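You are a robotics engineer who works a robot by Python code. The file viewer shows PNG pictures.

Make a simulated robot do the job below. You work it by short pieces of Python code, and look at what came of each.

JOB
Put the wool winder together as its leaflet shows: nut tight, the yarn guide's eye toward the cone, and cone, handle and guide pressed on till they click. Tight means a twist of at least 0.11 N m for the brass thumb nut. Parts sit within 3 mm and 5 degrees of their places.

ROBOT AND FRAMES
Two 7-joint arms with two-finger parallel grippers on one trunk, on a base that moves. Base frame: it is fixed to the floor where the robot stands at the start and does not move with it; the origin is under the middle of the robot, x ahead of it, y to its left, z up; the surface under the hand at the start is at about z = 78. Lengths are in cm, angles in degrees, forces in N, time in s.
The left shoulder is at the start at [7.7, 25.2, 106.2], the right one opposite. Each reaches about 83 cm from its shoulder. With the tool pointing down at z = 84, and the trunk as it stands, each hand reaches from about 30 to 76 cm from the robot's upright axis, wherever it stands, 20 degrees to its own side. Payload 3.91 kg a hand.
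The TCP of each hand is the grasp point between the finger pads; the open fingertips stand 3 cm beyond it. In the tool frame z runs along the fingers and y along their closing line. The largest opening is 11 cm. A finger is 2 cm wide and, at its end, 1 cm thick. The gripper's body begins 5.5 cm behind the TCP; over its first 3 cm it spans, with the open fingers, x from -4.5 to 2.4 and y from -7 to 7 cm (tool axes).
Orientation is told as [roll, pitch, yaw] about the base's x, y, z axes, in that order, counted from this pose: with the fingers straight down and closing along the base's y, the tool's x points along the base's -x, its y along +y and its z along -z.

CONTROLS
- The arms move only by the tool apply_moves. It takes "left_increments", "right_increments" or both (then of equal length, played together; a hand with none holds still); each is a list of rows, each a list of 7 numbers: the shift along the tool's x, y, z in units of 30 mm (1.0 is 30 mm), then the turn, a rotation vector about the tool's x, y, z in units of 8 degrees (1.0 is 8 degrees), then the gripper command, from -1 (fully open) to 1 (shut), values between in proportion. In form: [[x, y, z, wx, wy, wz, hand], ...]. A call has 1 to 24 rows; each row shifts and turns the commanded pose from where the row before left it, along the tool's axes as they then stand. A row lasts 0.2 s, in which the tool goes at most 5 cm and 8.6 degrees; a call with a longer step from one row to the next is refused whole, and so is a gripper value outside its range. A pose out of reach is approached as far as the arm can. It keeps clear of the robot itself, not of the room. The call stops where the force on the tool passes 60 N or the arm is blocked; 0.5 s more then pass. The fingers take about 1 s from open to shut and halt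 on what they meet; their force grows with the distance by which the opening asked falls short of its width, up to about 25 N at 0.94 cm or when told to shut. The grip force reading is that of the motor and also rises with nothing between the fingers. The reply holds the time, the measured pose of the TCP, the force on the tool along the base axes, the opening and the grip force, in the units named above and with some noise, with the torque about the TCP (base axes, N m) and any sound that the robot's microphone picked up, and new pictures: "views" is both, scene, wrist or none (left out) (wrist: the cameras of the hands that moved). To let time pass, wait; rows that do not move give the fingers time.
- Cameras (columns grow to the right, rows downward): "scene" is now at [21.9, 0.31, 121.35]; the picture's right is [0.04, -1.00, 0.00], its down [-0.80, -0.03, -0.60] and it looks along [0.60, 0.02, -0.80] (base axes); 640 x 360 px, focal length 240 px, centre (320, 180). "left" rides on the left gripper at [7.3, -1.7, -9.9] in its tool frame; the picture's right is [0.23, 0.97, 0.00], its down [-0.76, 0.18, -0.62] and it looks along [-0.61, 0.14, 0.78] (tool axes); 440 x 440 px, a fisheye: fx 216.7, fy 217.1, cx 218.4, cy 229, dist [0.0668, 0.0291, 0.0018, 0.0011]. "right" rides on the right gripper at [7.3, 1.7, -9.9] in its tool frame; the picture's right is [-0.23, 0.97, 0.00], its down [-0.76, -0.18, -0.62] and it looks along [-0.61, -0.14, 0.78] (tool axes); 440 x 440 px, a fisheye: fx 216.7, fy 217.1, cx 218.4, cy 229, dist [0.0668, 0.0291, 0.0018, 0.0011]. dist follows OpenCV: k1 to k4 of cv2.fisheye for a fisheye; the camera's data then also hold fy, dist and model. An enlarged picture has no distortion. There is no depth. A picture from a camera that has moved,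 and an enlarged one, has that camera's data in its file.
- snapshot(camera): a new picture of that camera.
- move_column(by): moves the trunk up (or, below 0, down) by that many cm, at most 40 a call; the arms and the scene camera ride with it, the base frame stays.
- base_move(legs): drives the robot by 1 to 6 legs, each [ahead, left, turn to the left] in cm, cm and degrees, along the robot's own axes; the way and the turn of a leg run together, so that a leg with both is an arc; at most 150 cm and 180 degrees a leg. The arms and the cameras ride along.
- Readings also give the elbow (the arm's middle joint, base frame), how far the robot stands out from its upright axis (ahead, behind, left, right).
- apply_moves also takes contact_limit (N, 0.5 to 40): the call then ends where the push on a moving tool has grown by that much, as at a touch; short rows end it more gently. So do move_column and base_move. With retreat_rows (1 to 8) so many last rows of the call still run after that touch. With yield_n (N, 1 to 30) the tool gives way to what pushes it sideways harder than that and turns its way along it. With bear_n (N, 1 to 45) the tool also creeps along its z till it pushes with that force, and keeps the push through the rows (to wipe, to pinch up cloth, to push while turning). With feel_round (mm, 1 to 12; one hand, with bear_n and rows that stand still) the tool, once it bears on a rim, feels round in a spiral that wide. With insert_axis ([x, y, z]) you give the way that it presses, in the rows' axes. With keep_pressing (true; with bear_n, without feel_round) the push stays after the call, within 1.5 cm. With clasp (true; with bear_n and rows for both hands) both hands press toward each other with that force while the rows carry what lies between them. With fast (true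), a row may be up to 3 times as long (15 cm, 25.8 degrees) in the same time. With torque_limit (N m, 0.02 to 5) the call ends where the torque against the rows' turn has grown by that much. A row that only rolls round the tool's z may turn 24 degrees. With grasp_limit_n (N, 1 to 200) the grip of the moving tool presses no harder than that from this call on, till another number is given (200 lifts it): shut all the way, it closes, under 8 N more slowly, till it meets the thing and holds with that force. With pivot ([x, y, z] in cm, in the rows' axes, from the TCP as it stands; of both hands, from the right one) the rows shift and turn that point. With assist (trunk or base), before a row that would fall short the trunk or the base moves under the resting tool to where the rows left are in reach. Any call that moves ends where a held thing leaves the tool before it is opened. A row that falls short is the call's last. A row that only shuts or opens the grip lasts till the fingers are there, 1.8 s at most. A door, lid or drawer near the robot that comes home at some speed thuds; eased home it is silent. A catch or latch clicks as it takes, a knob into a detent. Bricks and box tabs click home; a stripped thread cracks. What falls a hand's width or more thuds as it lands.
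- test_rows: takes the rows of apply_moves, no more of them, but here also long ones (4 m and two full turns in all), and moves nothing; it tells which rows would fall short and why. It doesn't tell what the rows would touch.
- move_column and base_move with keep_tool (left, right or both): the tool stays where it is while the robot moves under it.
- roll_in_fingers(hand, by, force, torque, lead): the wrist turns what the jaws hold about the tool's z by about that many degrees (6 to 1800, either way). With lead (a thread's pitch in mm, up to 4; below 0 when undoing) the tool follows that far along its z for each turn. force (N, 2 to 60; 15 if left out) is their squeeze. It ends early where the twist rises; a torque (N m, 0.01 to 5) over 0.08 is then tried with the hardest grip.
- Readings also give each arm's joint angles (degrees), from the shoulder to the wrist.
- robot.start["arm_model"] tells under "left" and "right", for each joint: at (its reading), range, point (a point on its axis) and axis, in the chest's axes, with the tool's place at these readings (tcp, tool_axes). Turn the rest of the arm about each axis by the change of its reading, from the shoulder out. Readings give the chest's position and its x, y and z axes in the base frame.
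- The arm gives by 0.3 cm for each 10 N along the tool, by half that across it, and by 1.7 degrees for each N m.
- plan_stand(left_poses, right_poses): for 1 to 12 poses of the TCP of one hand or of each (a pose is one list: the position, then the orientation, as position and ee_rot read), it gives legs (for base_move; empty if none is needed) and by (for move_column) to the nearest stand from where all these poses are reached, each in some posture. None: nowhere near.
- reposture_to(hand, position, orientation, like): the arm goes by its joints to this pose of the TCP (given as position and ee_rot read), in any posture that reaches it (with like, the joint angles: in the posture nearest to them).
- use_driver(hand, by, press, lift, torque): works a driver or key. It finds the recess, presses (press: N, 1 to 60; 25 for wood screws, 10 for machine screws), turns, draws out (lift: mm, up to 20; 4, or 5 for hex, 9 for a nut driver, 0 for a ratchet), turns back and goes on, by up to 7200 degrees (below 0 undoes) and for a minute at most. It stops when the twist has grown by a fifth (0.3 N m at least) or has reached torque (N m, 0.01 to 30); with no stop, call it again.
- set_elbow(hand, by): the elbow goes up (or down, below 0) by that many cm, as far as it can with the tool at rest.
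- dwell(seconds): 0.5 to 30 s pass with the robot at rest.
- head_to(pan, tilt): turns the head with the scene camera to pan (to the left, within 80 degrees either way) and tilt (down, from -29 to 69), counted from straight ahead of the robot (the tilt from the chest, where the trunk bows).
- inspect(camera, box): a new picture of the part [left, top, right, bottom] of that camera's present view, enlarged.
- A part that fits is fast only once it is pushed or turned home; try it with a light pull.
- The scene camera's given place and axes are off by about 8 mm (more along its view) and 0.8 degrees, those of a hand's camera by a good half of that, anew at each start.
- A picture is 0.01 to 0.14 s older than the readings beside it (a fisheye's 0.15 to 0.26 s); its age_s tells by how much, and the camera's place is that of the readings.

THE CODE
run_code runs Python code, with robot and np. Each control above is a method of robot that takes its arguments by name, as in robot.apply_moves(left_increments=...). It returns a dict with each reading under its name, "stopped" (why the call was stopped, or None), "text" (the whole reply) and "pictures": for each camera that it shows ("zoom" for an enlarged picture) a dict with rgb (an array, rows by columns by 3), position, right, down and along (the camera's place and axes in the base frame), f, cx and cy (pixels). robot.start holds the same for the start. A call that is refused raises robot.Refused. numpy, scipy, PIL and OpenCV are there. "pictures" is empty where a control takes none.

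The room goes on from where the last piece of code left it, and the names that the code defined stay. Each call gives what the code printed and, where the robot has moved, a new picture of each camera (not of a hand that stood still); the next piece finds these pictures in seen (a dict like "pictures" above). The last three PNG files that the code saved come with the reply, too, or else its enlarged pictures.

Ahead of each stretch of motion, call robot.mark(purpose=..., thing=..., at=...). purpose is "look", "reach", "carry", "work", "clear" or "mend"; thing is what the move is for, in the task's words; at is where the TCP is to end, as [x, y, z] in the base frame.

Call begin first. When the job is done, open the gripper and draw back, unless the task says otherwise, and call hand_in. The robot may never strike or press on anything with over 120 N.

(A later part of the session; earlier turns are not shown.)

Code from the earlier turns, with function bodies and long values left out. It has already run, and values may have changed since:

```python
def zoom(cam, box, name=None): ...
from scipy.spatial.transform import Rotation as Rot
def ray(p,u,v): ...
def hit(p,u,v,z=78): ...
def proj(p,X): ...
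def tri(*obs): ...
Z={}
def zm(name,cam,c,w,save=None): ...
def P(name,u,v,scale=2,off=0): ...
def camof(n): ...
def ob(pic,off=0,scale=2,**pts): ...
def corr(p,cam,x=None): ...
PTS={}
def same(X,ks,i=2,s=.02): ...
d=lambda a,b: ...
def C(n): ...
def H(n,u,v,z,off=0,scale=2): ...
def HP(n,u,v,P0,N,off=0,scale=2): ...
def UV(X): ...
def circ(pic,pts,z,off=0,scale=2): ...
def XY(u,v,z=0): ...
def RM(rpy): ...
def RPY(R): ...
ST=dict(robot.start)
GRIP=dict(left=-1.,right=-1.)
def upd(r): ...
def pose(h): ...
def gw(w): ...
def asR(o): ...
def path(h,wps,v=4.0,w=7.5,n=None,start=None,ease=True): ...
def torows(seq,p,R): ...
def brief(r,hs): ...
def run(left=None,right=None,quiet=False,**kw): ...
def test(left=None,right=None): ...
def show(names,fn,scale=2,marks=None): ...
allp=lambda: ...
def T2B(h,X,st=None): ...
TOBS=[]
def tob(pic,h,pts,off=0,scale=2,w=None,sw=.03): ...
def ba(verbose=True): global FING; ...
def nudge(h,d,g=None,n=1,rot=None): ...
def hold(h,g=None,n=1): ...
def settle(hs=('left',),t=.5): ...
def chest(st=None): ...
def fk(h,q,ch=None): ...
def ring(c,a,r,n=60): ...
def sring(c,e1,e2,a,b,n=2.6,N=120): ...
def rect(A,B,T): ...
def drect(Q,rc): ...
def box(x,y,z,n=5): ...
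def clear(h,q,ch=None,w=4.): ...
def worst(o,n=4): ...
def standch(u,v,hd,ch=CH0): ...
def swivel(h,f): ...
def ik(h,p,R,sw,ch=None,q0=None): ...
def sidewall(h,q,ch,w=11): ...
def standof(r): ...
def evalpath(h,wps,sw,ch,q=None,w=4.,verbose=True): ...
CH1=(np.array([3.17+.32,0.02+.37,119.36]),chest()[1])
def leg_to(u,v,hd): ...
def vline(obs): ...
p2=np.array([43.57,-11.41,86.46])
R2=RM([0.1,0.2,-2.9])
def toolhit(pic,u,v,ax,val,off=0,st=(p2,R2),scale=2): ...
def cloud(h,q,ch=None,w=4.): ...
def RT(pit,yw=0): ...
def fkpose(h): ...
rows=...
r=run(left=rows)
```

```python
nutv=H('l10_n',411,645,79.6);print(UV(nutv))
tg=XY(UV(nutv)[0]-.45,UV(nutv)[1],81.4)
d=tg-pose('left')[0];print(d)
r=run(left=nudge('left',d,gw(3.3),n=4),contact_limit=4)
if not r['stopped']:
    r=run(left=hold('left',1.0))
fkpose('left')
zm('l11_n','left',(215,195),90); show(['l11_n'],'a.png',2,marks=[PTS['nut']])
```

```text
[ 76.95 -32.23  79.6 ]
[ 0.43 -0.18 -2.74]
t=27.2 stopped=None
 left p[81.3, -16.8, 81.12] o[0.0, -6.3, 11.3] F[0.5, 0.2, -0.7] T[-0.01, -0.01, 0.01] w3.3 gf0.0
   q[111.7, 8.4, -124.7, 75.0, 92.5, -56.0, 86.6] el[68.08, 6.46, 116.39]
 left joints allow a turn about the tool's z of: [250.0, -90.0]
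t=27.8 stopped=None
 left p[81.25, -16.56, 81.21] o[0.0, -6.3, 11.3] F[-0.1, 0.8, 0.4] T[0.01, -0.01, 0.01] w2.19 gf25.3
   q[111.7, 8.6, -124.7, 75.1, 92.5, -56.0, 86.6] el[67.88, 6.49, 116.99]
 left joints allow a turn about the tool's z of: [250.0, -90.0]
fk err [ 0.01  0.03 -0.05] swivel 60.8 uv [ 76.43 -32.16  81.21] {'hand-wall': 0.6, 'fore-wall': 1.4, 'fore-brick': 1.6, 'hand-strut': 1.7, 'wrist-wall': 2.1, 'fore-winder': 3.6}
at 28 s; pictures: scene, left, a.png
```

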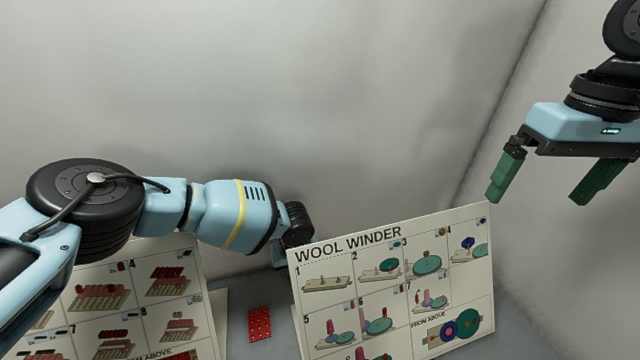

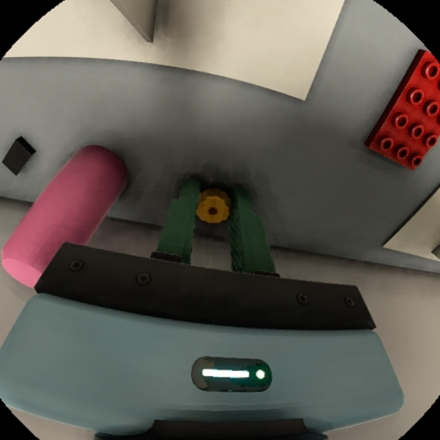

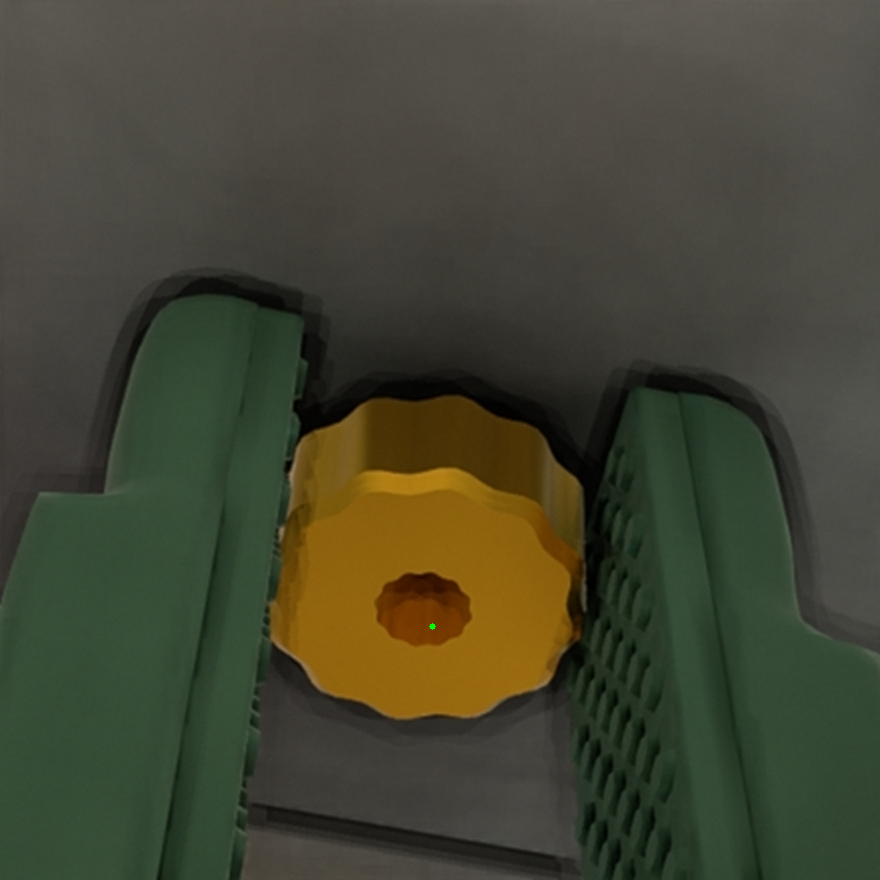

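```python
G_nut=pose('left'); nut_top_t=G_nut[1].T@(H('l11_n',423,609,79.6)-G_nut[0]); nut_ax_t=G_nut[1].T@[0,0,-1.]; print(nut_top_t,nut_ax_t)
WP=[(76.1,-32.0,84.3,-6.3,0),(75.8,-29.5,87,-5.8,0),(75.4,-25.5,90,-5,0),(74.7,-23,94.5,-3.5,0),(73.3,-22.2,103,-2,0),(70,-22,109,0,0)]
Q=evalpath('left',WP,65,None,w=2.2)
robot.mark(purpose='carry',thing='brass thumb nut',at=[37.7,8.75,86.0])
rows=path('left',[(XY(u,v,z),RT(p),None) for u,v,z,p,_ in WP],v=2.6)
r=run(left=rows); fkpose('left')
```

```text
[-0.17 -0.12  1.64] [0.11 0.   0.99]
(76.1, -32.0, 84.3) 0.0 [ 113.   12. -120.   79.   90.  -61.   88.] {'hand-wall': 0.9, 'fore-wall': 1.5, 'hand-strut': 2.2, 'wrist-wall': 2.4}
(75.8, -29.5, 87) 0.0 [ 117.   17. -120.   87.   91.  -62.   89.] {'hand-wall': 1.2, 'fore-wall': 1.5, 'wrist-wall': 2.7, 'fore-brick': 2.9}
(75.4, -25.5, 90) 0.0 [ 122.   24. -120.   95.   92.  -63.   89.] {'hand-wall': 1.5, 'fore-wall': 1.6, 'hand-winder': 1.8, 'wrist-wall': 2.9}
(74.7, -23, 94.5) 0.0 [ 128.   29. -120.  101.   97.  -66.   87.] {'fore-wall': 2.0, 'hand-wall': 2.0, 'hand-winder': 2.4, 'hand-brick': 3.0}
(73.3, -22.2, 103) 0.0 [ 138.   31. -117.  104.  107.  -73.   84.] {'fore-wall': 3.2, 'hand-wall': 3.3, 'wrist-wall': 4.4, 'hand-brick': 4.7}
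(70, -22, 109) 0.0 [ 145.   32. -115.  108.  115.  -77.   85.] {'fore-wall': 5.6, 'hand-brick': 5.8, 'hand-winder': 6.0, 'hand-wall': 6.4}
t=31.4 stopped=None
 left p[72.57, -8.0, 108.91] o[0.0, -0.1, 11.1] F[-0.3, 0.0, -1.2] T[-0.02, -0.01, 0.01] w2.19 gf24.5
   q[144.5, 32.1, -114.4, 108.0, 114.9, -77.1, 85.6] el[62.2, 20.22, 133.65]
 left joints allow a turn about the tool's z of: [260.0, -100.0]
fk err [ 0.02 -0.19  0.09] swivel 65.0 uv [ 69.6  -22.06 108.91] {'hand-winder': 5.5, 'fore-wall': 5.9, 'hand-brick': 6.2, 'hand-wall': 6.8, 'wrist-wall': 7.8, 'elbow-wall': 8.5}
at 31 s; pictures: scene, left
```

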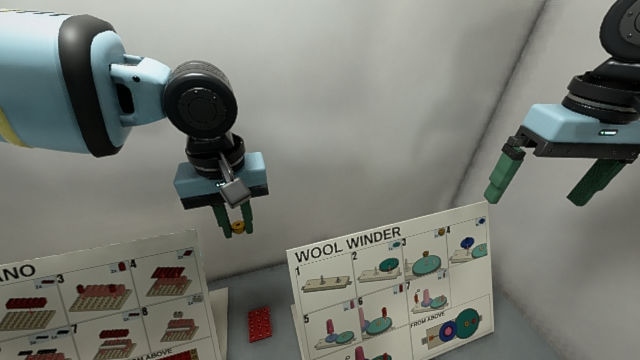

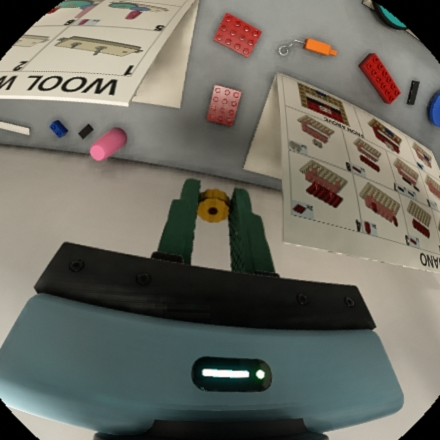

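```python
SB=(0.5,-24,0)
chB=standch(*SB,ch=CH1)
for t in np.linspace(0,1,5):
    s=np.array([22.9,-20.6,-18.7])*(1-t)+t*np.array(SB);ch=standch(*s,ch=CH1)
    print(worst(clear('left',ST['left_joint angles'],ch,2.2),2),sidewall('right',ST['right_joint angles'],ch))
r=upd(robot.base_move(legs=[leg_to(*SB)]));brief(r,['left'])
x,y,th=ST['robot x, y, heading'];print(UV([x,y,0]),th-11.3, UV(ST['left_position']))
r=upd(robot.head_to(pan=25,tilt=52))
```

```text
{'fore-wall': 5.2, 'hand-brick': 5.5} (4.7, 11.4)
{'hand-winder': 7.7, 'hand-brick': 8.4} (4.3, 13.0)
{'hand-winder': 11.9, 'hand-brick': 13.4} (4.2, 15.1)
{'elbow-side': 17.3, 'hand-winder': 17.3} (4.5, 17.7)
{'elbow-side': 15.4, 'upper-side': 17.3} (5.1, 20.8)
t=33.5 stopped=None
 left p[46.23, -1.22, 109.01] o[-0.1, -0.2, 30.1] F[0.4, 0.6, 0.6] T[0.0, 0.02, 0.03] w2.19 gf25.4
   q[144.4, 32.1, -114.4, 107.9, 114.9, -77.1, 85.6] el[27.02, 22.52, 133.62]
[  0.12 -24.21   0.  ] 0.29999999999999893 [ 45.09 -10.25 109.01]
at 35 s; pictures: scene, right, left
```

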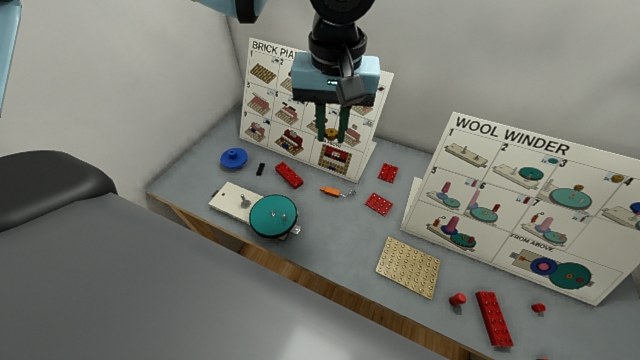

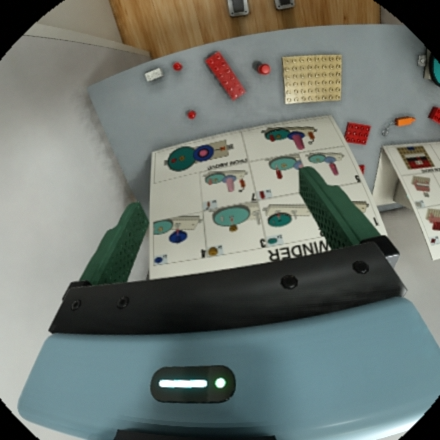

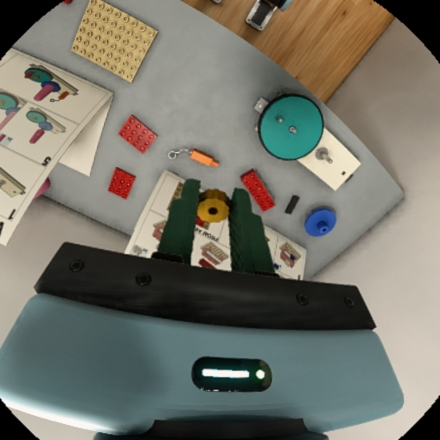

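```python
zm('l12_n','left',(215,195),90); zm('s12_n','scene',(333,128),60); zm('l12_w','left',(305,140),110)
p,R=pose('left')
def nutmarks(top_t,ax_t,st=None):
    p,R=pose('left') if st is None else st
    c=p+R@top_t;a=R@ax_t
    return [c,ring(c+a*.1,a,1.17),ring(c+a*1.1,a,1.17),ring(c+a*1.6,a,.75)]
mk=nutmarks(nut_top_t,nut_ax_t)
show(['l12_n','l12_w'],'a.png',2,marks=mk+[PTS[k] for k in('post2top','post1top','sq','c1','c4')]); show(['s12_n'],'b.png',2,marks=mk)
```

```text
at 35 s; pictures: a.png, b.png
```

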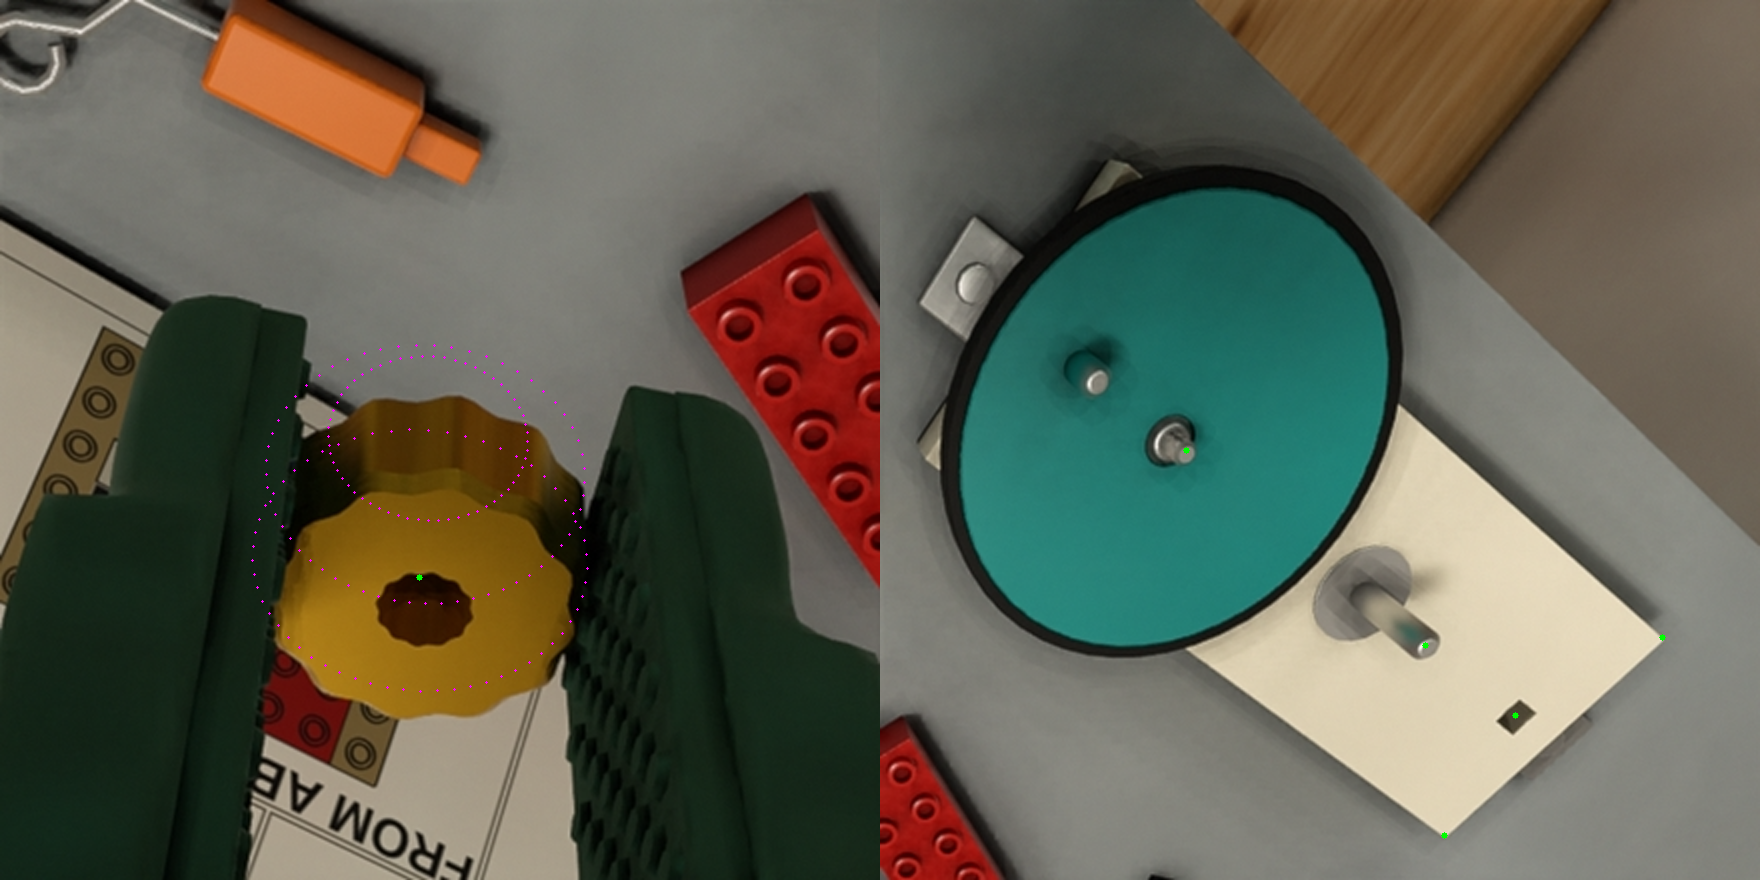

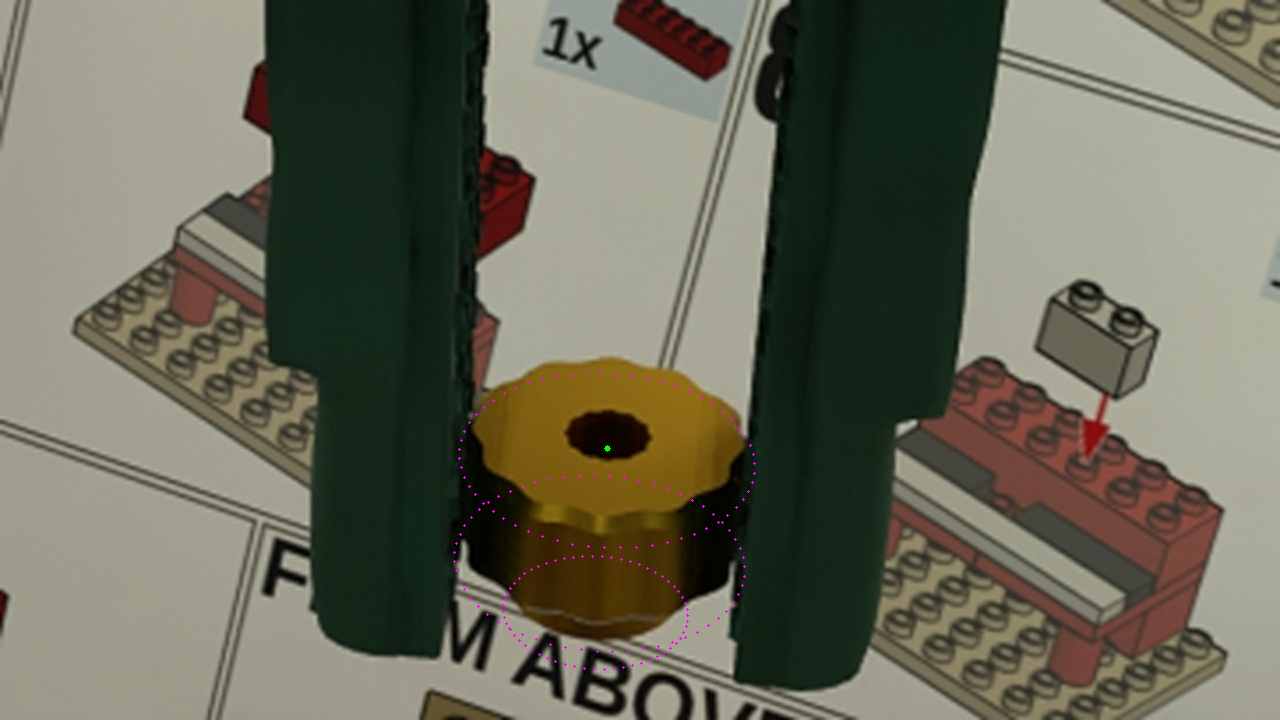

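```python
def camtool(pic,st):
    p,R=st;c=Z[pic];return R.T@(c['position']-p),R.T@c['along'],R.T@c['right']
np.set_printoptions(precision=3)
print(camtool('l12_n',pose('left')));print(camtool('l11_n',G_nut));print(camtool('l2_g',(p2,R2)))
print(camtool('l_base',(np.array(robot.start['left_position']),RM(robot.start['left_ee_rot']))))
print(camtool('r_base',(np.array(robot.start['right_position']),RM(robot.start['right_ee_rot']))))
print(ST['left_position'],Z['l12_n']['position'],Z['l11_n']['position'],G_nut[0])
```

```text
(array([ 7.241, -1.602, -9.933]), array([-0.605,  0.141,  0.783]), array([0.227, 0.974, 0.001]))
(array([ 7.48 , -1.694, -9.86 ]), array([-0.607,  0.142,  0.782]), array([ 0.228,  0.974, -0.   ]))
(array([ 7.332, -1.594, -9.907]), array([-0.608,  0.142,  0.781]), array([ 0.227,  0.974, -0.   ]))
(array([ 7.343, -1.7  , -9.953]), array([-0.606,  0.141,  0.783]), array([0.227, 0.974, 0.   ]))
(array([  7.053,   1.588, -10.   ]), array([-0.606, -0.141,  0.783]), array([-0.226,  0.974,  0.001]))
[46.28, -1.2, 108.97] [ 40.78  -6.22 118.88] [ 73.23 -19.89  90.19] [ 81.25 -16.56  81.21]
at 35 s; pictures: none, as the robot has not moved
```

```python
MNT={}
for h,sg in(('left',1),('right',-1)):
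    al=np.array([-0.6065,0.1413*sg,0.7825]);al/=np.linalg.norm(al);rt=np.cross([0,0,1.],al)*-1;rt/=np.linalg.norm(rt);rt*=np.sign(rt[1]);dn=np.cross(al,rt)
    MNT[h]=(np.array([7.3,-1.7*sg,-9.9]),np.stack([rt,dn,al],1)); print(MNT[h][1].T)
def tfrom(pic,h):
    c=Z[pic] if isinstance(pic,str) else pic;A=np.stack([c['right'],c['down'],c['along']],1).astype(float);t,M=MNT[h]
    R=Rot.from_matrix(A@M.T).as_matrix();return np.array(c['position'])-R@t,R
def tpose(h): return tfrom(robot.snapshot(camera=h)['pictures'][h],h)
src={'r2_f1':('r2_f1','right'),'r2_f2':('r2_f2','right'),'s2_rf':('r2_f1','right'),'l2_f':('l2_f','left'),'s2_h':('l2_f','left')}
TOBS[:]=[(o[0],tfrom(*src[o[0]]))+o[2:] for o in TOBS if o[0]!='s2_h']
def tob(pic,h,pts,off=0,scale=2,w=None,sw=.03,frm=None):
    st=tfrom(frm or pic,h); w=ST[h+'_width'] if w is None else w
    for sx,sy,u,v in pts: TOBS.append((pic,st,sx,sy,(u-off+.5)/scale-.5,(v+.5)/scale-.5,w,sw))
tob('l12_n','left',[(1,-1,306,317),(1,1,632,386)],sw=.05)
tob('l10_n','left',[(1,-1,190,539),(1,1,738,657)],w=4.01)
tob('s12_n','left',[(1,1,441,657),(1,-1,737,682)],frm='l12_n',sw=.05)
ob('l12_w',880,post2top=(1186,452),post1top=(1428,648),sq=(1516,717),c1=(1446,836),c4=(1664,639),w1=(1362,593),bolt=(975,284),pinF=(1097,381))
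ob('l10_n',nut=(411,645)); ob('l12_n',n12=(424,609)); ob('s12_n',n12=(608,435))
np.set_printoptions(precision=2)
ba(['n12','nut','post2top','w2','post1top','w1','sq','blue','htop','c1'])
p,R=tfrom('l12_n','left');print(p,RPY(R),R.T@(PTS['n12']-p))
G_nut=tfrom('l11_n','left');print(G_nut[0],RPY(G_nut[1]),G_nut[1].T@(H('l11_n',423,609,PTS['nut'][2])-G_nut[0]))
```

```text
[[ 0.227  0.974 -0.   ]
 [-0.762  0.178 -0.623]
 [-0.606  0.141  0.782]]
[[-0.227  0.974 -0.   ]
 [-0.762 -0.178 -0.623]
 [-0.606 -0.141  0.782]]
scene [-0.03  0.27  0.05 -0.78  1.17 -0.35] [0.05 0.05 0.05 0.05 0.06 0.03]
left [ 0.22  0.02 -0.4  -0.52  0.12  0.08] [0.02 0.04 0.05 0.04 0.03 0.03]
right [-0.    0.11 -0.09  0.18  0.08 -0.02] [0.03 0.04 0.06 0.07 0.06 0.04]
fing [0.97 0.12 2.96] [-0.02 -0.02  0.47  0.    0.03 -0.01  0.  ] res [-0.1 -0.   0.2 -0.2 -0.8  1.  -0.9  0.2  0.2 -1.2 -0.9 -0.6  0.9 -0.3  0.   0.2 -0.1 -0.1  0.5 -2.4 -0.5 -0.2 -0.  -0.1 -0.7  0.   0.6 -0.3 -3.8
  0.5 -2.3  0.6]
rms 0.6496943034246964 bad [('bend', 'l_guide', array([-0.6, -3. ])), ('bend', 'r_guide', array([2.1, 2.5]))]
blue [45.4  32.03 82.81] [0.07 0.13 0.17]
c1 [38.17 26.66 80.22] [0.04 0.05 0.08]
htop [ 46.19 -35.17  82.25] [0.05 0.07 0.1 ]
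n12 [ 46.65  -0.93 107.32] [0.08 0.06 0.12]
nut [ 81.74 -16.44  79.64] [0.05 0.02 0.08]
post1top [36.06 17.09 84.61] [0.03 0.04 0.08]
post2top [37.68  8.81 83.  ] [0.03 0.03 0.08]
sq [34.62 24.26 80.22] [0.03 0.05 0.08]
w1 [36.05 17.08 80.36] [0.03 0.04 0.1 ]
w2 [37.65  8.81 80.45] [0.03 0.03 0.09]
[ 46.27  -1.1  108.99] [-0.15 -0.13 30.13] [-0.41 -0.05  1.68]
[ 81.08 -16.58  81.15] [ 0.   -6.32 11.34] [-0.34 -0.03  1.56]
at 35 s; pictures: none, as the robot has not moved
```

```python
nut_top_t=np.array([-.34,-.03,1.57]);nut_ax_t=G_nut[1].T@[0,0,-1.];nut_bot_t=nut_top_t+1.6*nut_ax_t
def Rz(a): return Rot.from_euler('z',a,degrees=True).as_matrix()
Rn=Rz(30-11.34)@G_nut[1]
AX=(PTS['post2top']+PTS['w2'])/2
tg=np.array([AX[0],AX[1],84.5])-Rn@nut_bot_t;print(tg,RPY(Rn))
def go(h,wps,**kw):
    p,R=tpose(h);return path(h,wps,start=(p,R,GRIP[h]),**kw)
rows=go('left',[(tg+[2,-2.5,8],Rn,None),(tg,Rn,None)],v=3.5)
test(left=rows)
r=run(left=rows);settle();fkpose('left')
zm('l13_n','left',(215,180),90);st=tfrom('l13_n','left');print(st[0],RPY(st[1]))
show(['l13_n'],'a.png',3,marks=nutmarks(nut_top_t,nut_ax_t,st)+[PTS['post2top']])
```

```text
[37.21  8.58 87.62] [ 0.   -6.32 30.  ]
every row is in reach
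t=37.1 stopped=None
 left p[37.45, 8.4, 87.87] o[0.0, -6.4, 30.0] F[-0.4, 0.1, 0.4] T[0.04, -0.01, -0.02] w2.19 gf25.2
   q[122.2, 53.7, -125.5, 129.3, 69.9, -66.0, 98.1] el[21.42, 31.3, 120.18]
 left joints allow a turn about the tool's z of: [270.0, -80.0]
t=37.6 stopped=None
 left p[37.45, 8.39, 87.82] o[0.2, -6.4, 30.1] F[1.2, -0.2, -0.7] T[-0.05, -0.03, 0.0] w2.19 gf25.0
   q[122.1, 53.6, -125.5, 129.2, 69.8, -66.0, 98.1] el[21.42, 31.3, 120.18]
fk err [-0.1  -0.05  0.02] swivel 70.4 uv [38.37  0.89 87.82] {'elbow-side': 6.1, 'upper-side': 9.5, 'fore-side': 14.4, 'hand-brick': 20.0, 'wrist-brick': 26.5, 'hand-winder': 29.4}
[37.26  8.5  87.8 ] [ 0.19 -6.37 30.03]
at 38 s; pictures: scene, left, a.png
```

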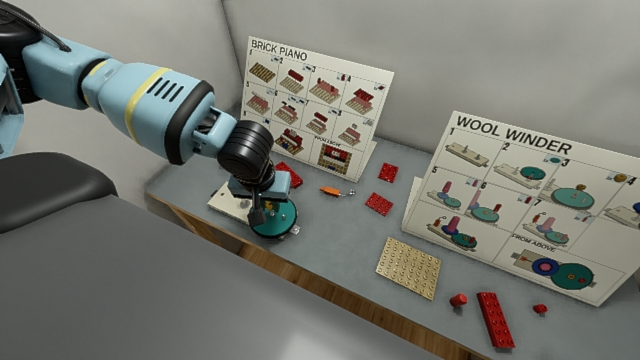

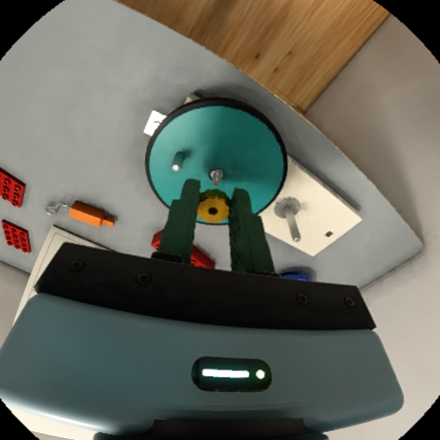

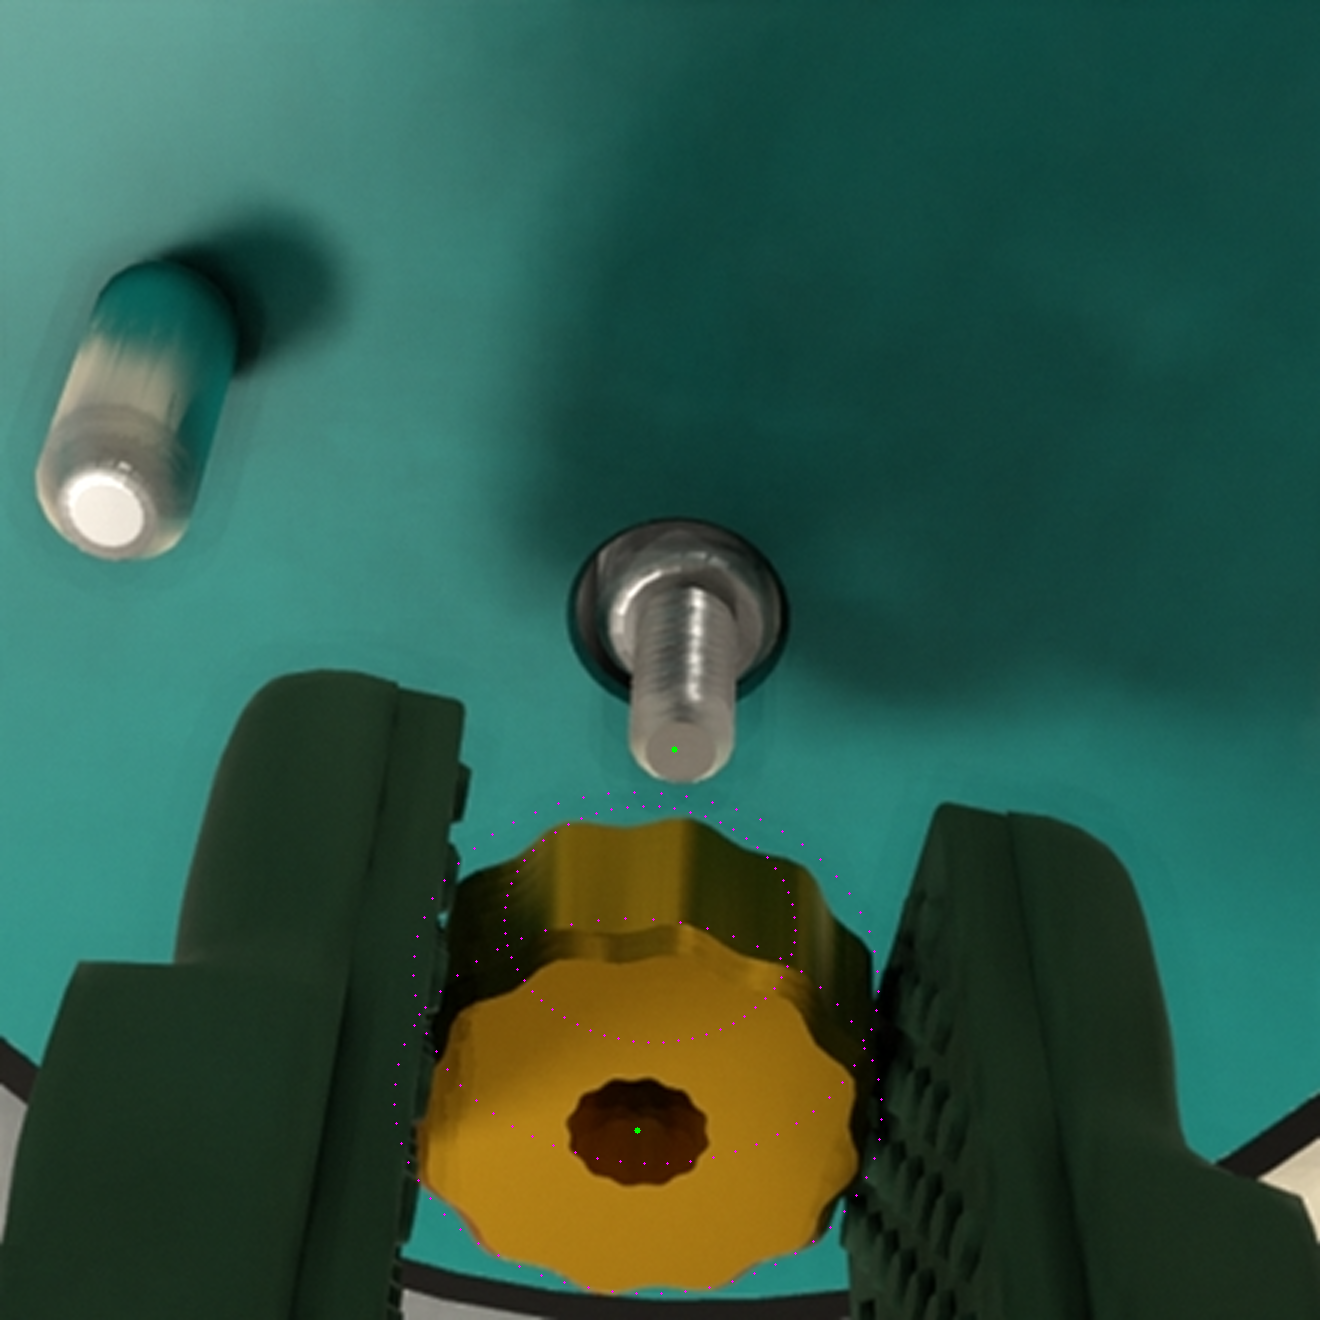

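```python
ob('l13_n',scale=3,post2top=(682,750),pinF=(106,511),holeF=(679,613)); ob('l12_w',880,holeF=(1170,441))
ba(['post2top','pinF','holeF'])
st=tfrom('l13_n','left');B=H('l13_n',682,750,PTS['post2top'][2],scale=3);nb=st[0]+st[1]@nut_bot_t
print(B,nb,B-nb)
d=B-nb
rows=nudge('left',[d[0],d[1],-.9],n=2)+nudge('left',[0,0,-1.5],n=6)
r=run(left=rows,contact_limit=3)
zm('l14_n','left',(215,195),90);st=tfrom('l14_n','left');print(st[0],RPY(st[1]),'nut bottom',st[0]+st[1]@nut_bot_t)
show(['l14_n'],'a.png',2,marks=nutmarks(nut_top_t,nut_ax_t,st)+[PTS['post2top']])
```

```text
scene [-0.03  0.26  0.04 -0.79  1.17 -0.35] [0.05 0.05 0.05 0.05 0.06 0.03]
left [ 0.22  0.01 -0.41 -0.53  0.13  0.09] [0.02 0.04 0.05 0.04 0.03 0.03]
right [-0.    0.11 -0.09  0.19  0.09 -0.02] [0.03 0.04 0.06 0.07 0.06 0.04]
fing [0.97 0.12 2.96] [-0.02 -0.02  0.47  0.    0.03 -0.01  0.  ] res [-0.1 -0.   0.3 -0.2 -0.8  1.  -0.9  0.2  0.1 -1.2 -0.9 -0.6  0.9 -0.3  0.   0.3 -0.1 -0.1  0.5 -2.4 -0.5 -0.1  0.  -0.1 -0.7  0.1  0.6 -0.2 -3.7
  0.5 -2.2  0.7]
rms 0.6469524257396629 bad [('bend', 'l_guide', array([-0.6, -3. ])), ('bend', 'r_guide', array([2.1, 2.5]))]
holeF [37.71  8.83 81.52] [0.04 0.04 0.11]
pinF [38.33  5.56 83.57] [0.04 0.03 0.09]
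post2top [37.67  8.83 82.99] [0.03 0.03 0.07]
[37.65  8.85 82.99] [37.72  8.74 84.67] [-0.06  0.11 -1.68]
t=40.2 stopped=stopped in row 8 (left hand): the force on the tool changed by as much as was asked; the commanded pose now lies on the row's line, as far along as the tool got
 left p[37.14, 8.52, 85.21] o[0.1, -6.3, 30.1] F[-0.9, -0.8, -1.8] T[-0.08, 0.02, 0.01] w2.19 gf24.6
   q[113.5, 53.7, -122.2, 126.4, 65.0, -65.8, 97.8] el[21.17, 31.14, 118.05]
 left joints allow a turn about the tool's z of: [280.0, -80.0]
 stopped in row 8 (left hand): the force on the tool changed by as much as was asked; the commanded pose now lies on the row's line, as far along as the tool got
[37.25  8.63 85.18] [-0.01 -6.26 30.1 ] nut bottom [37.7   8.86 82.06]
at 40 s; pictures: scene, left, a.png
```

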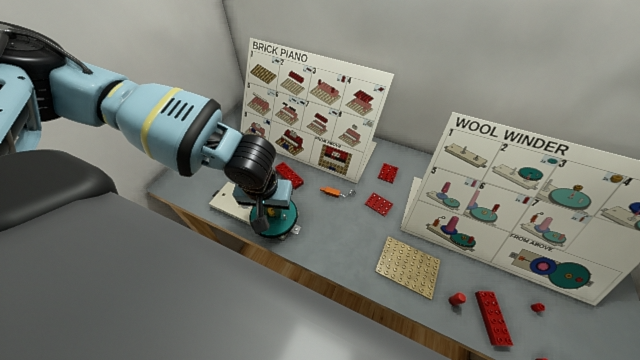

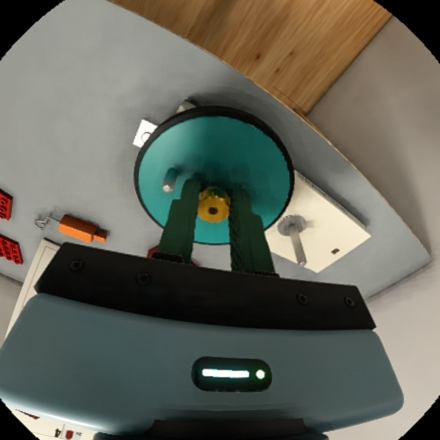

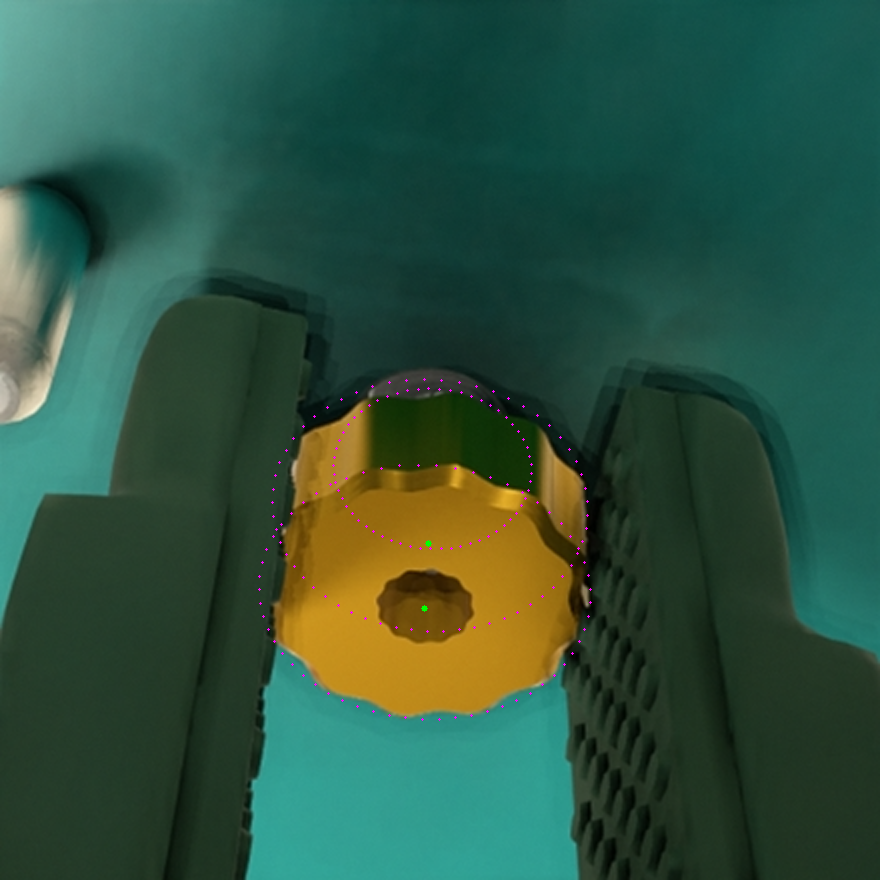

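```python
robot.mark(purpose='work',thing='brass thumb nut',at=[37.67,8.84,85.0])
AX=np.array([37.67,8.84])
rows=hold('left',gw(2.9))
p,R=tpose('left')
rows+=path('left',[([AX[0],AX[1],85.45],[0,0,30],gw(2.9))],start=(p,R,gw(2.9)),n=2)
r=run(left=rows)
zm('l15_n','left',(215,195),90);st=tfrom('l15_n','left');print(st[0],RPY(st[1]))
show(['l15_n'],'a.png',2,marks=[[*AX,83.6],ring(np.r_[AX,83.5],np.array([0,0,1.]),1.12)])
```

```text
t=41.5 stopped=None
 left p[37.63, 8.69, 85.47] o[0.0, 0.1, 30.1] F[-0.5, 0.2, -0.1] T[-0.03, 0.0, -0.02] w2.89 gf0.1
   q[113.9, 53.7, -120.8, 121.9, 75.3, -65.1, 89.6] el[21.39, 31.05, 117.97]
 left joints allow a turn about the tool's z of: [260.0, -80.0]
[37.5   8.94 85.48] [-0.03  0.11 30.11]
at 41 s; pictures: scene, left, a.png
```

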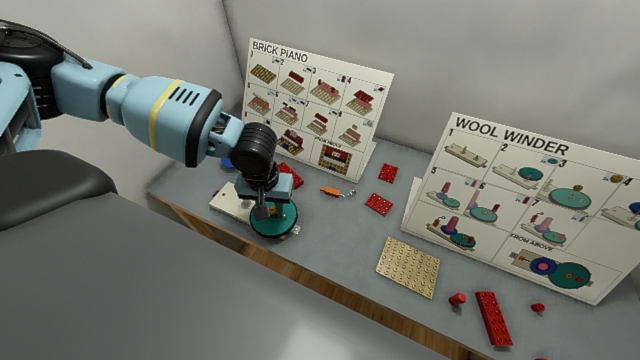

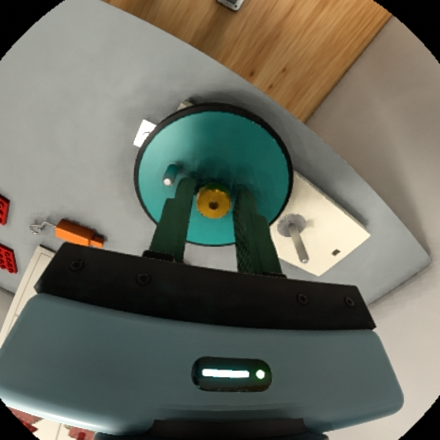

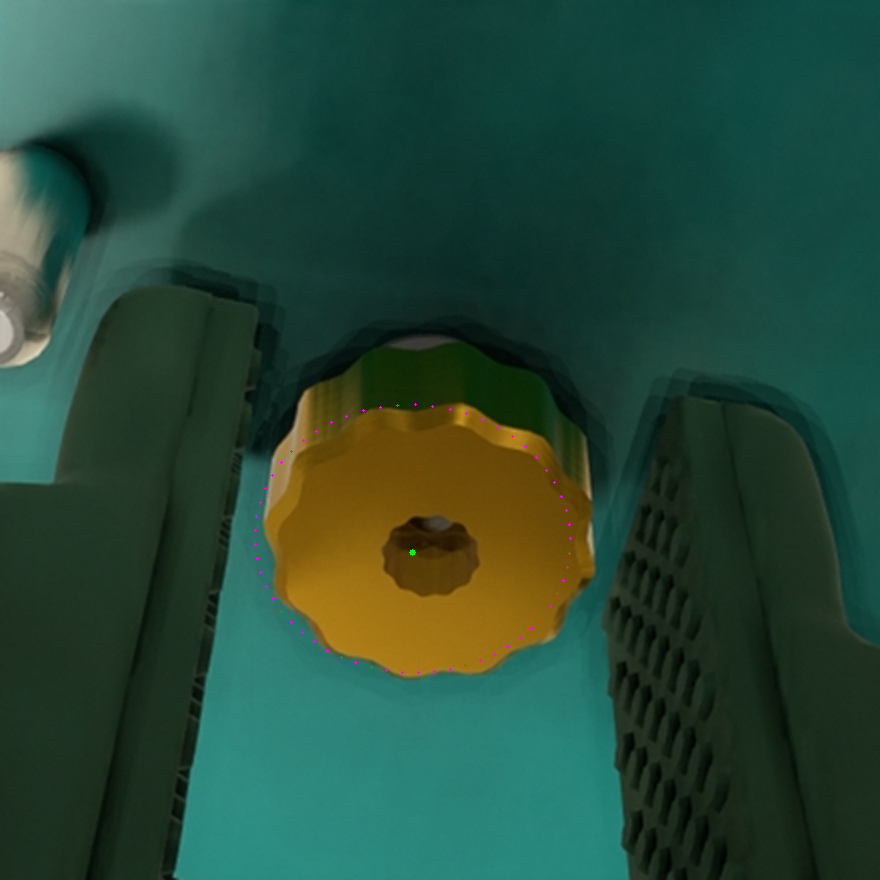

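```python
def intool(pic,u,v,zt,h='left',off=0,scale=2):
    p,R=tfrom(pic,h);X=HP(pic,u,v,p+R[:,2]*zt,R[:,2],off,scale) if scale==2 else None
    return R.T@(X-p)
for zt in(1.75,1.85,1.95): print(intool('l15_n',431,556,zt))
print(intool('l15_n',258,306,2.96),intool('l15_n',680,397,2.96))
```

```text
[-0.02 -0.05  1.75]
[-0.08 -0.04  1.85]
[-0.14 -0.03  1.95]
[ 0.98 -1.54  2.96] [0.97 1.58 2.96]
at 41 s; pictures: none, as the robot has not moved
```

```python
r=upd(robot.roll_in_fingers(hand='left',by=1800,force=15,torque=0.16,lead=1.0)); brief(r,['left'])
zm('l16_n','left',(215,195),110);st=tfrom('l16_n','left');print(st[0],RPY(st[1]))
show(['l16_n'],'a.png',2,marks=[[*AX,83.6],PTS['pinF']])
```

```text
t=106.3 stopped=None
 left p[37.73, 8.89, 85.36] o[-0.1, 0.2, 149.4] F[-0.7, 0.2, -0.5] T[-0.02, 0.0, -0.02] w3.51 gf0.0
   q[72.4, 56.2, -71.3, 121.8, 64.6, -88.4, -159.9] el[16.19, 31.07, 106.46]
 fingers rolled: 1320.0
 strokes: 8
[37.83  8.84 85.28] [ -0.08   0.15 149.31]
at 106 s; pictures: scene, left, a.png
```

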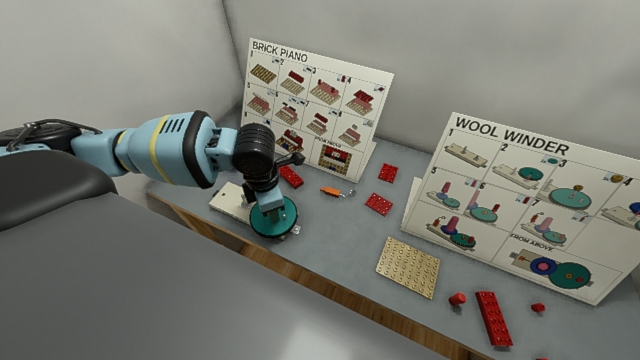

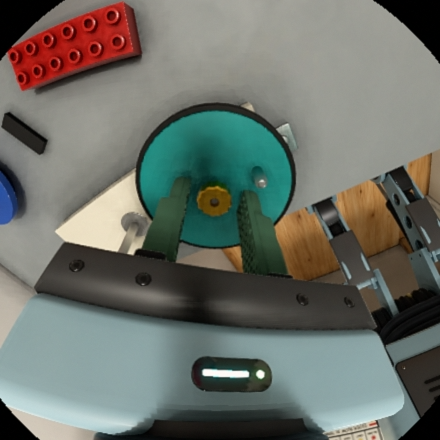

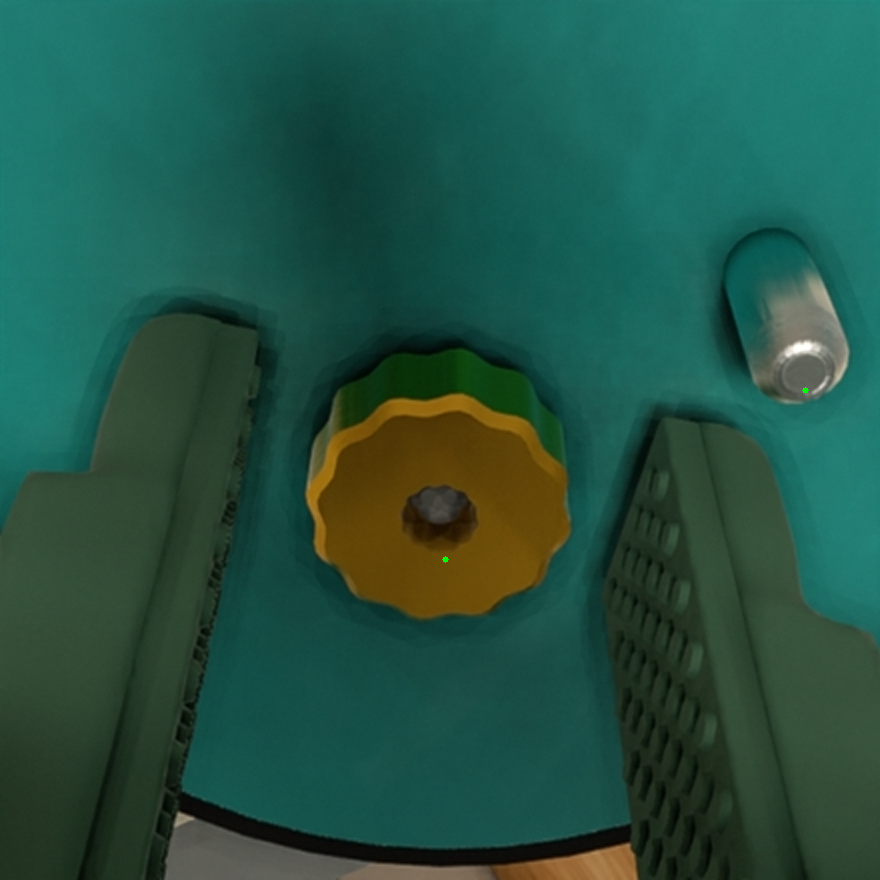

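```python
print(r['text'])
r=upd(robot.roll_in_fingers(hand='left',by=1080,force=15,torque=0.16,lead=1.0)); brief(r,['left'])
zm('l17_n','left',(215,195),110);st=tfrom('l17_n','left');print(st[0],RPY(st[1]))
show(['l17_n'],'a.png',2,marks=[[*AX,83.1],PTS['pinF']])
```

```text
clock: 106.3
left_position: [37.73, 8.89, 85.36]
left_ee_rot: [-0.1, 0.2, 149.4]
left_wrist_force: [-0.7, 0.2, -0.5]
left_mean force: [-0.37, 0.06, 0.17]
left_ft_torque: [-0.02, 0.0, -0.02]
left_width: 3.51
left_grip_force: 0.0
left_joint angles: [72.4, 56.2, -71.3, 121.8, 64.6, -88.4, -159.9]
left_elbow: [16.19, 31.07, 106.46]
right_position: [55.22, -44.07, 117.29]
right_ee_rot: [0.0, -0.1, 11.6]
right_wrist_force: [-0.5, -0.6, -0.2]
right_mean force: [-0.18, -0.31, 0.07]
right_ft_torque: [-0.01, -0.02, 0.02]
right_width: 10.99
right_grip_force: 0.0
right_joint angles: [-6.2, 137.8, 35.7, 104.5, 129.7, -78.8, 36.6]
right_elbow: [32.99, -65.26, 140.33]
trunk travel left (down, up): [-44.5, 6.9]
robot x, y, heading: [4.84, -23.73, 11.6]
stands out: [50.1, 28.0, 58.4, 54.4]
chest position: [8.09, -23.07, 119.38]
chest axes: [[0.9123, 0.185, -0.3653], [-0.1988, 0.98, 0.0], [0.358, 0.0726, 0.9309]]
head pan, tilt: [25.0, 52.1]
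fingers rolled: 1320.0
strokes: 8
t=128.3 stopped=the twist at the wrist rose to the torque asked for
 left p[37.72, 8.9, 85.34] o[0.0, 0.1, -130.3] F[0.0, -0.4, -0.5] T[-0.04, -0.02, 0.01] w3.49 gf0.1
   q[62.9, 53.6, -59.6, 121.7, 61.4, -94.4, -82.4] el[15.29, 29.6, 103.22]
 fingers rolled: 156.0
 strokes: 3
 stopped: the twist at the wrist rose to the torque asked for
[37.74  8.97 85.22] [  -0.06    0.13 -130.33]
at 128 s; pictures: scene, left, a.png
```

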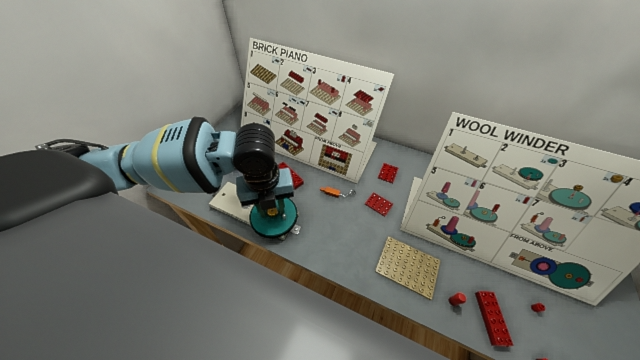

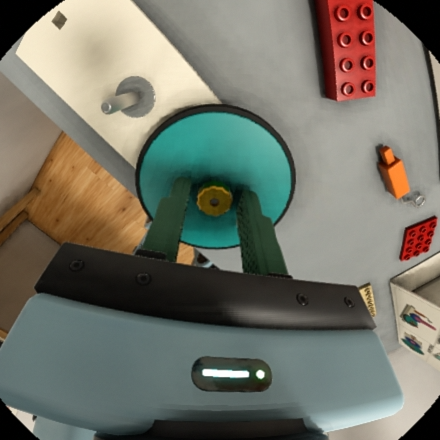

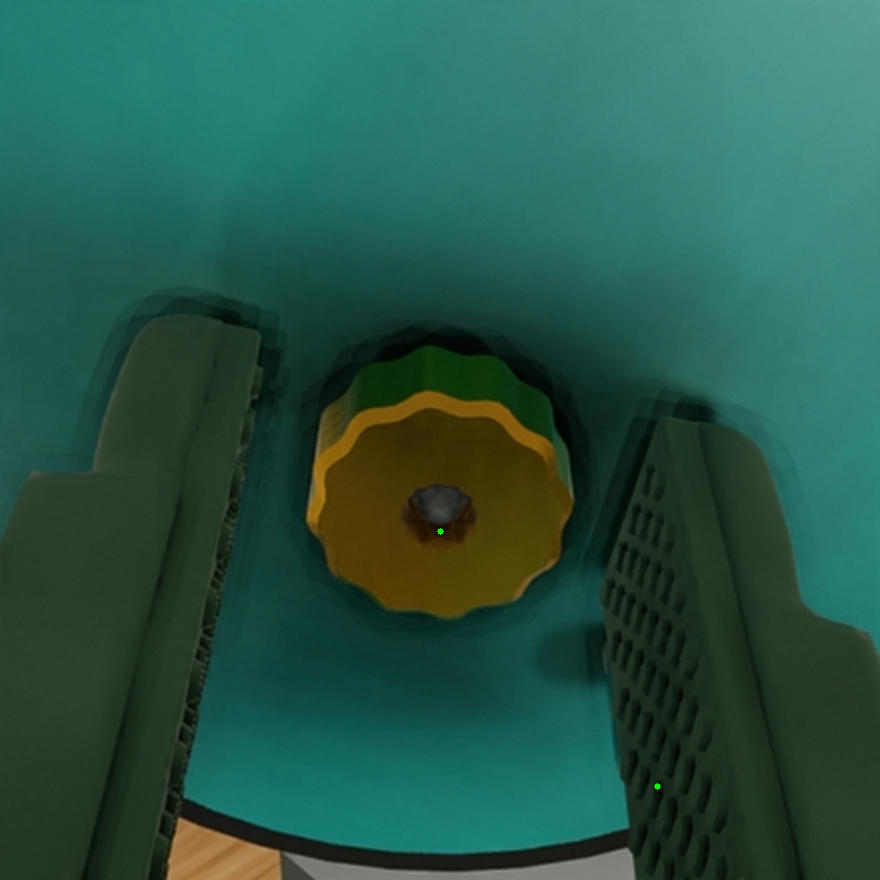

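```python
GRIP['left']=gw(3.5)
BL=PTS['blue'].copy();P1=(PTS['post1top']+PTS['w1'])/2
q=ST['left_joint angles']
for sw in(65,85,105):
    for X,yw in((np.r_[BL[:2],84],165),(np.r_[P1[:2],86],130),(np.r_[P1[:2],91],130)):
        q,e=ik('left',X,RM([0,0,yw]),sw,None,q);print(sw,round(e,1),q.round(0),worst(clear('left',q),3))
p,R=tpose('left')
rows=go('left',[(p+[0.1,.4,3.6],[0,0,-134],None),([41.5,20,90.5],[0,0,-165],gw(4)),([BL[0],BL[1],87.2],[0,0,165],gw(4.2))],v=3.5)
print(len(rows));test(left=rows)
```

```text
65 2.6 [ 117.   60. -127.   88.   87.  -57. -172.] {'elbow-side': 3.9, 'fore-side': 5.5, 'upper-side': 7.7}
65 1.9 [ 135.   58. -147.  124.   74.  -54. -172.] {'elbow-side': 3.8, 'upper-side': 8.0, 'fore-side': 9.5}
65 2.4 [ 143.   59. -147.  128.   79.  -60. -172.] {'elbow-side': 3.3, 'upper-side': 7.5, 'fore-side': 9.4}
85 2.9 [ 100.   63. -102.   88.   79.  -67. -172.] {'elbow-side': 3.8, 'fore-side': 4.9, 'upper-side': 7.2}
85 2.8 [ 120.   65. -128.  124.   69.  -65. -172.] {'elbow-side': 2.5, 'upper-side': 6.7, 'fore-side': 8.6}
85 3.1 [ 130.   66. -129.  128.   75.  -70. -172.] {'elbow-side': 2.1, 'upper-side': 6.5, 'fore-side': 8.5}
105 3.7 [  83.   63.  -78.   88.   71.  -76. -172.] {'elbow-side': 3.8, 'fore-side': 5.0, 'upper-side': 7.1}
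105 4.0 [ 100.   68. -104.  125.   65.  -75. -172.] {'elbow-side': 2.6, 'upper-side': 6.4, 'fore-side': 8.5}
105 4.0 [ 104.   69. -100.  128.   72.  -82. -172.] {'elbow-side': 2.3, 'upper-side': 6.1, 'fore-side': 8.5}
11
left hand would fall short: row 10, 11 (row 10: joint 7 at its end (1 is at the shoulder); short by 2.3 cm and 5.0 degrees; another posture of the arm reaches the last pose; with assist the robot looks for a place from which the rows are in reach)
at 128 s; pictures: scene
```

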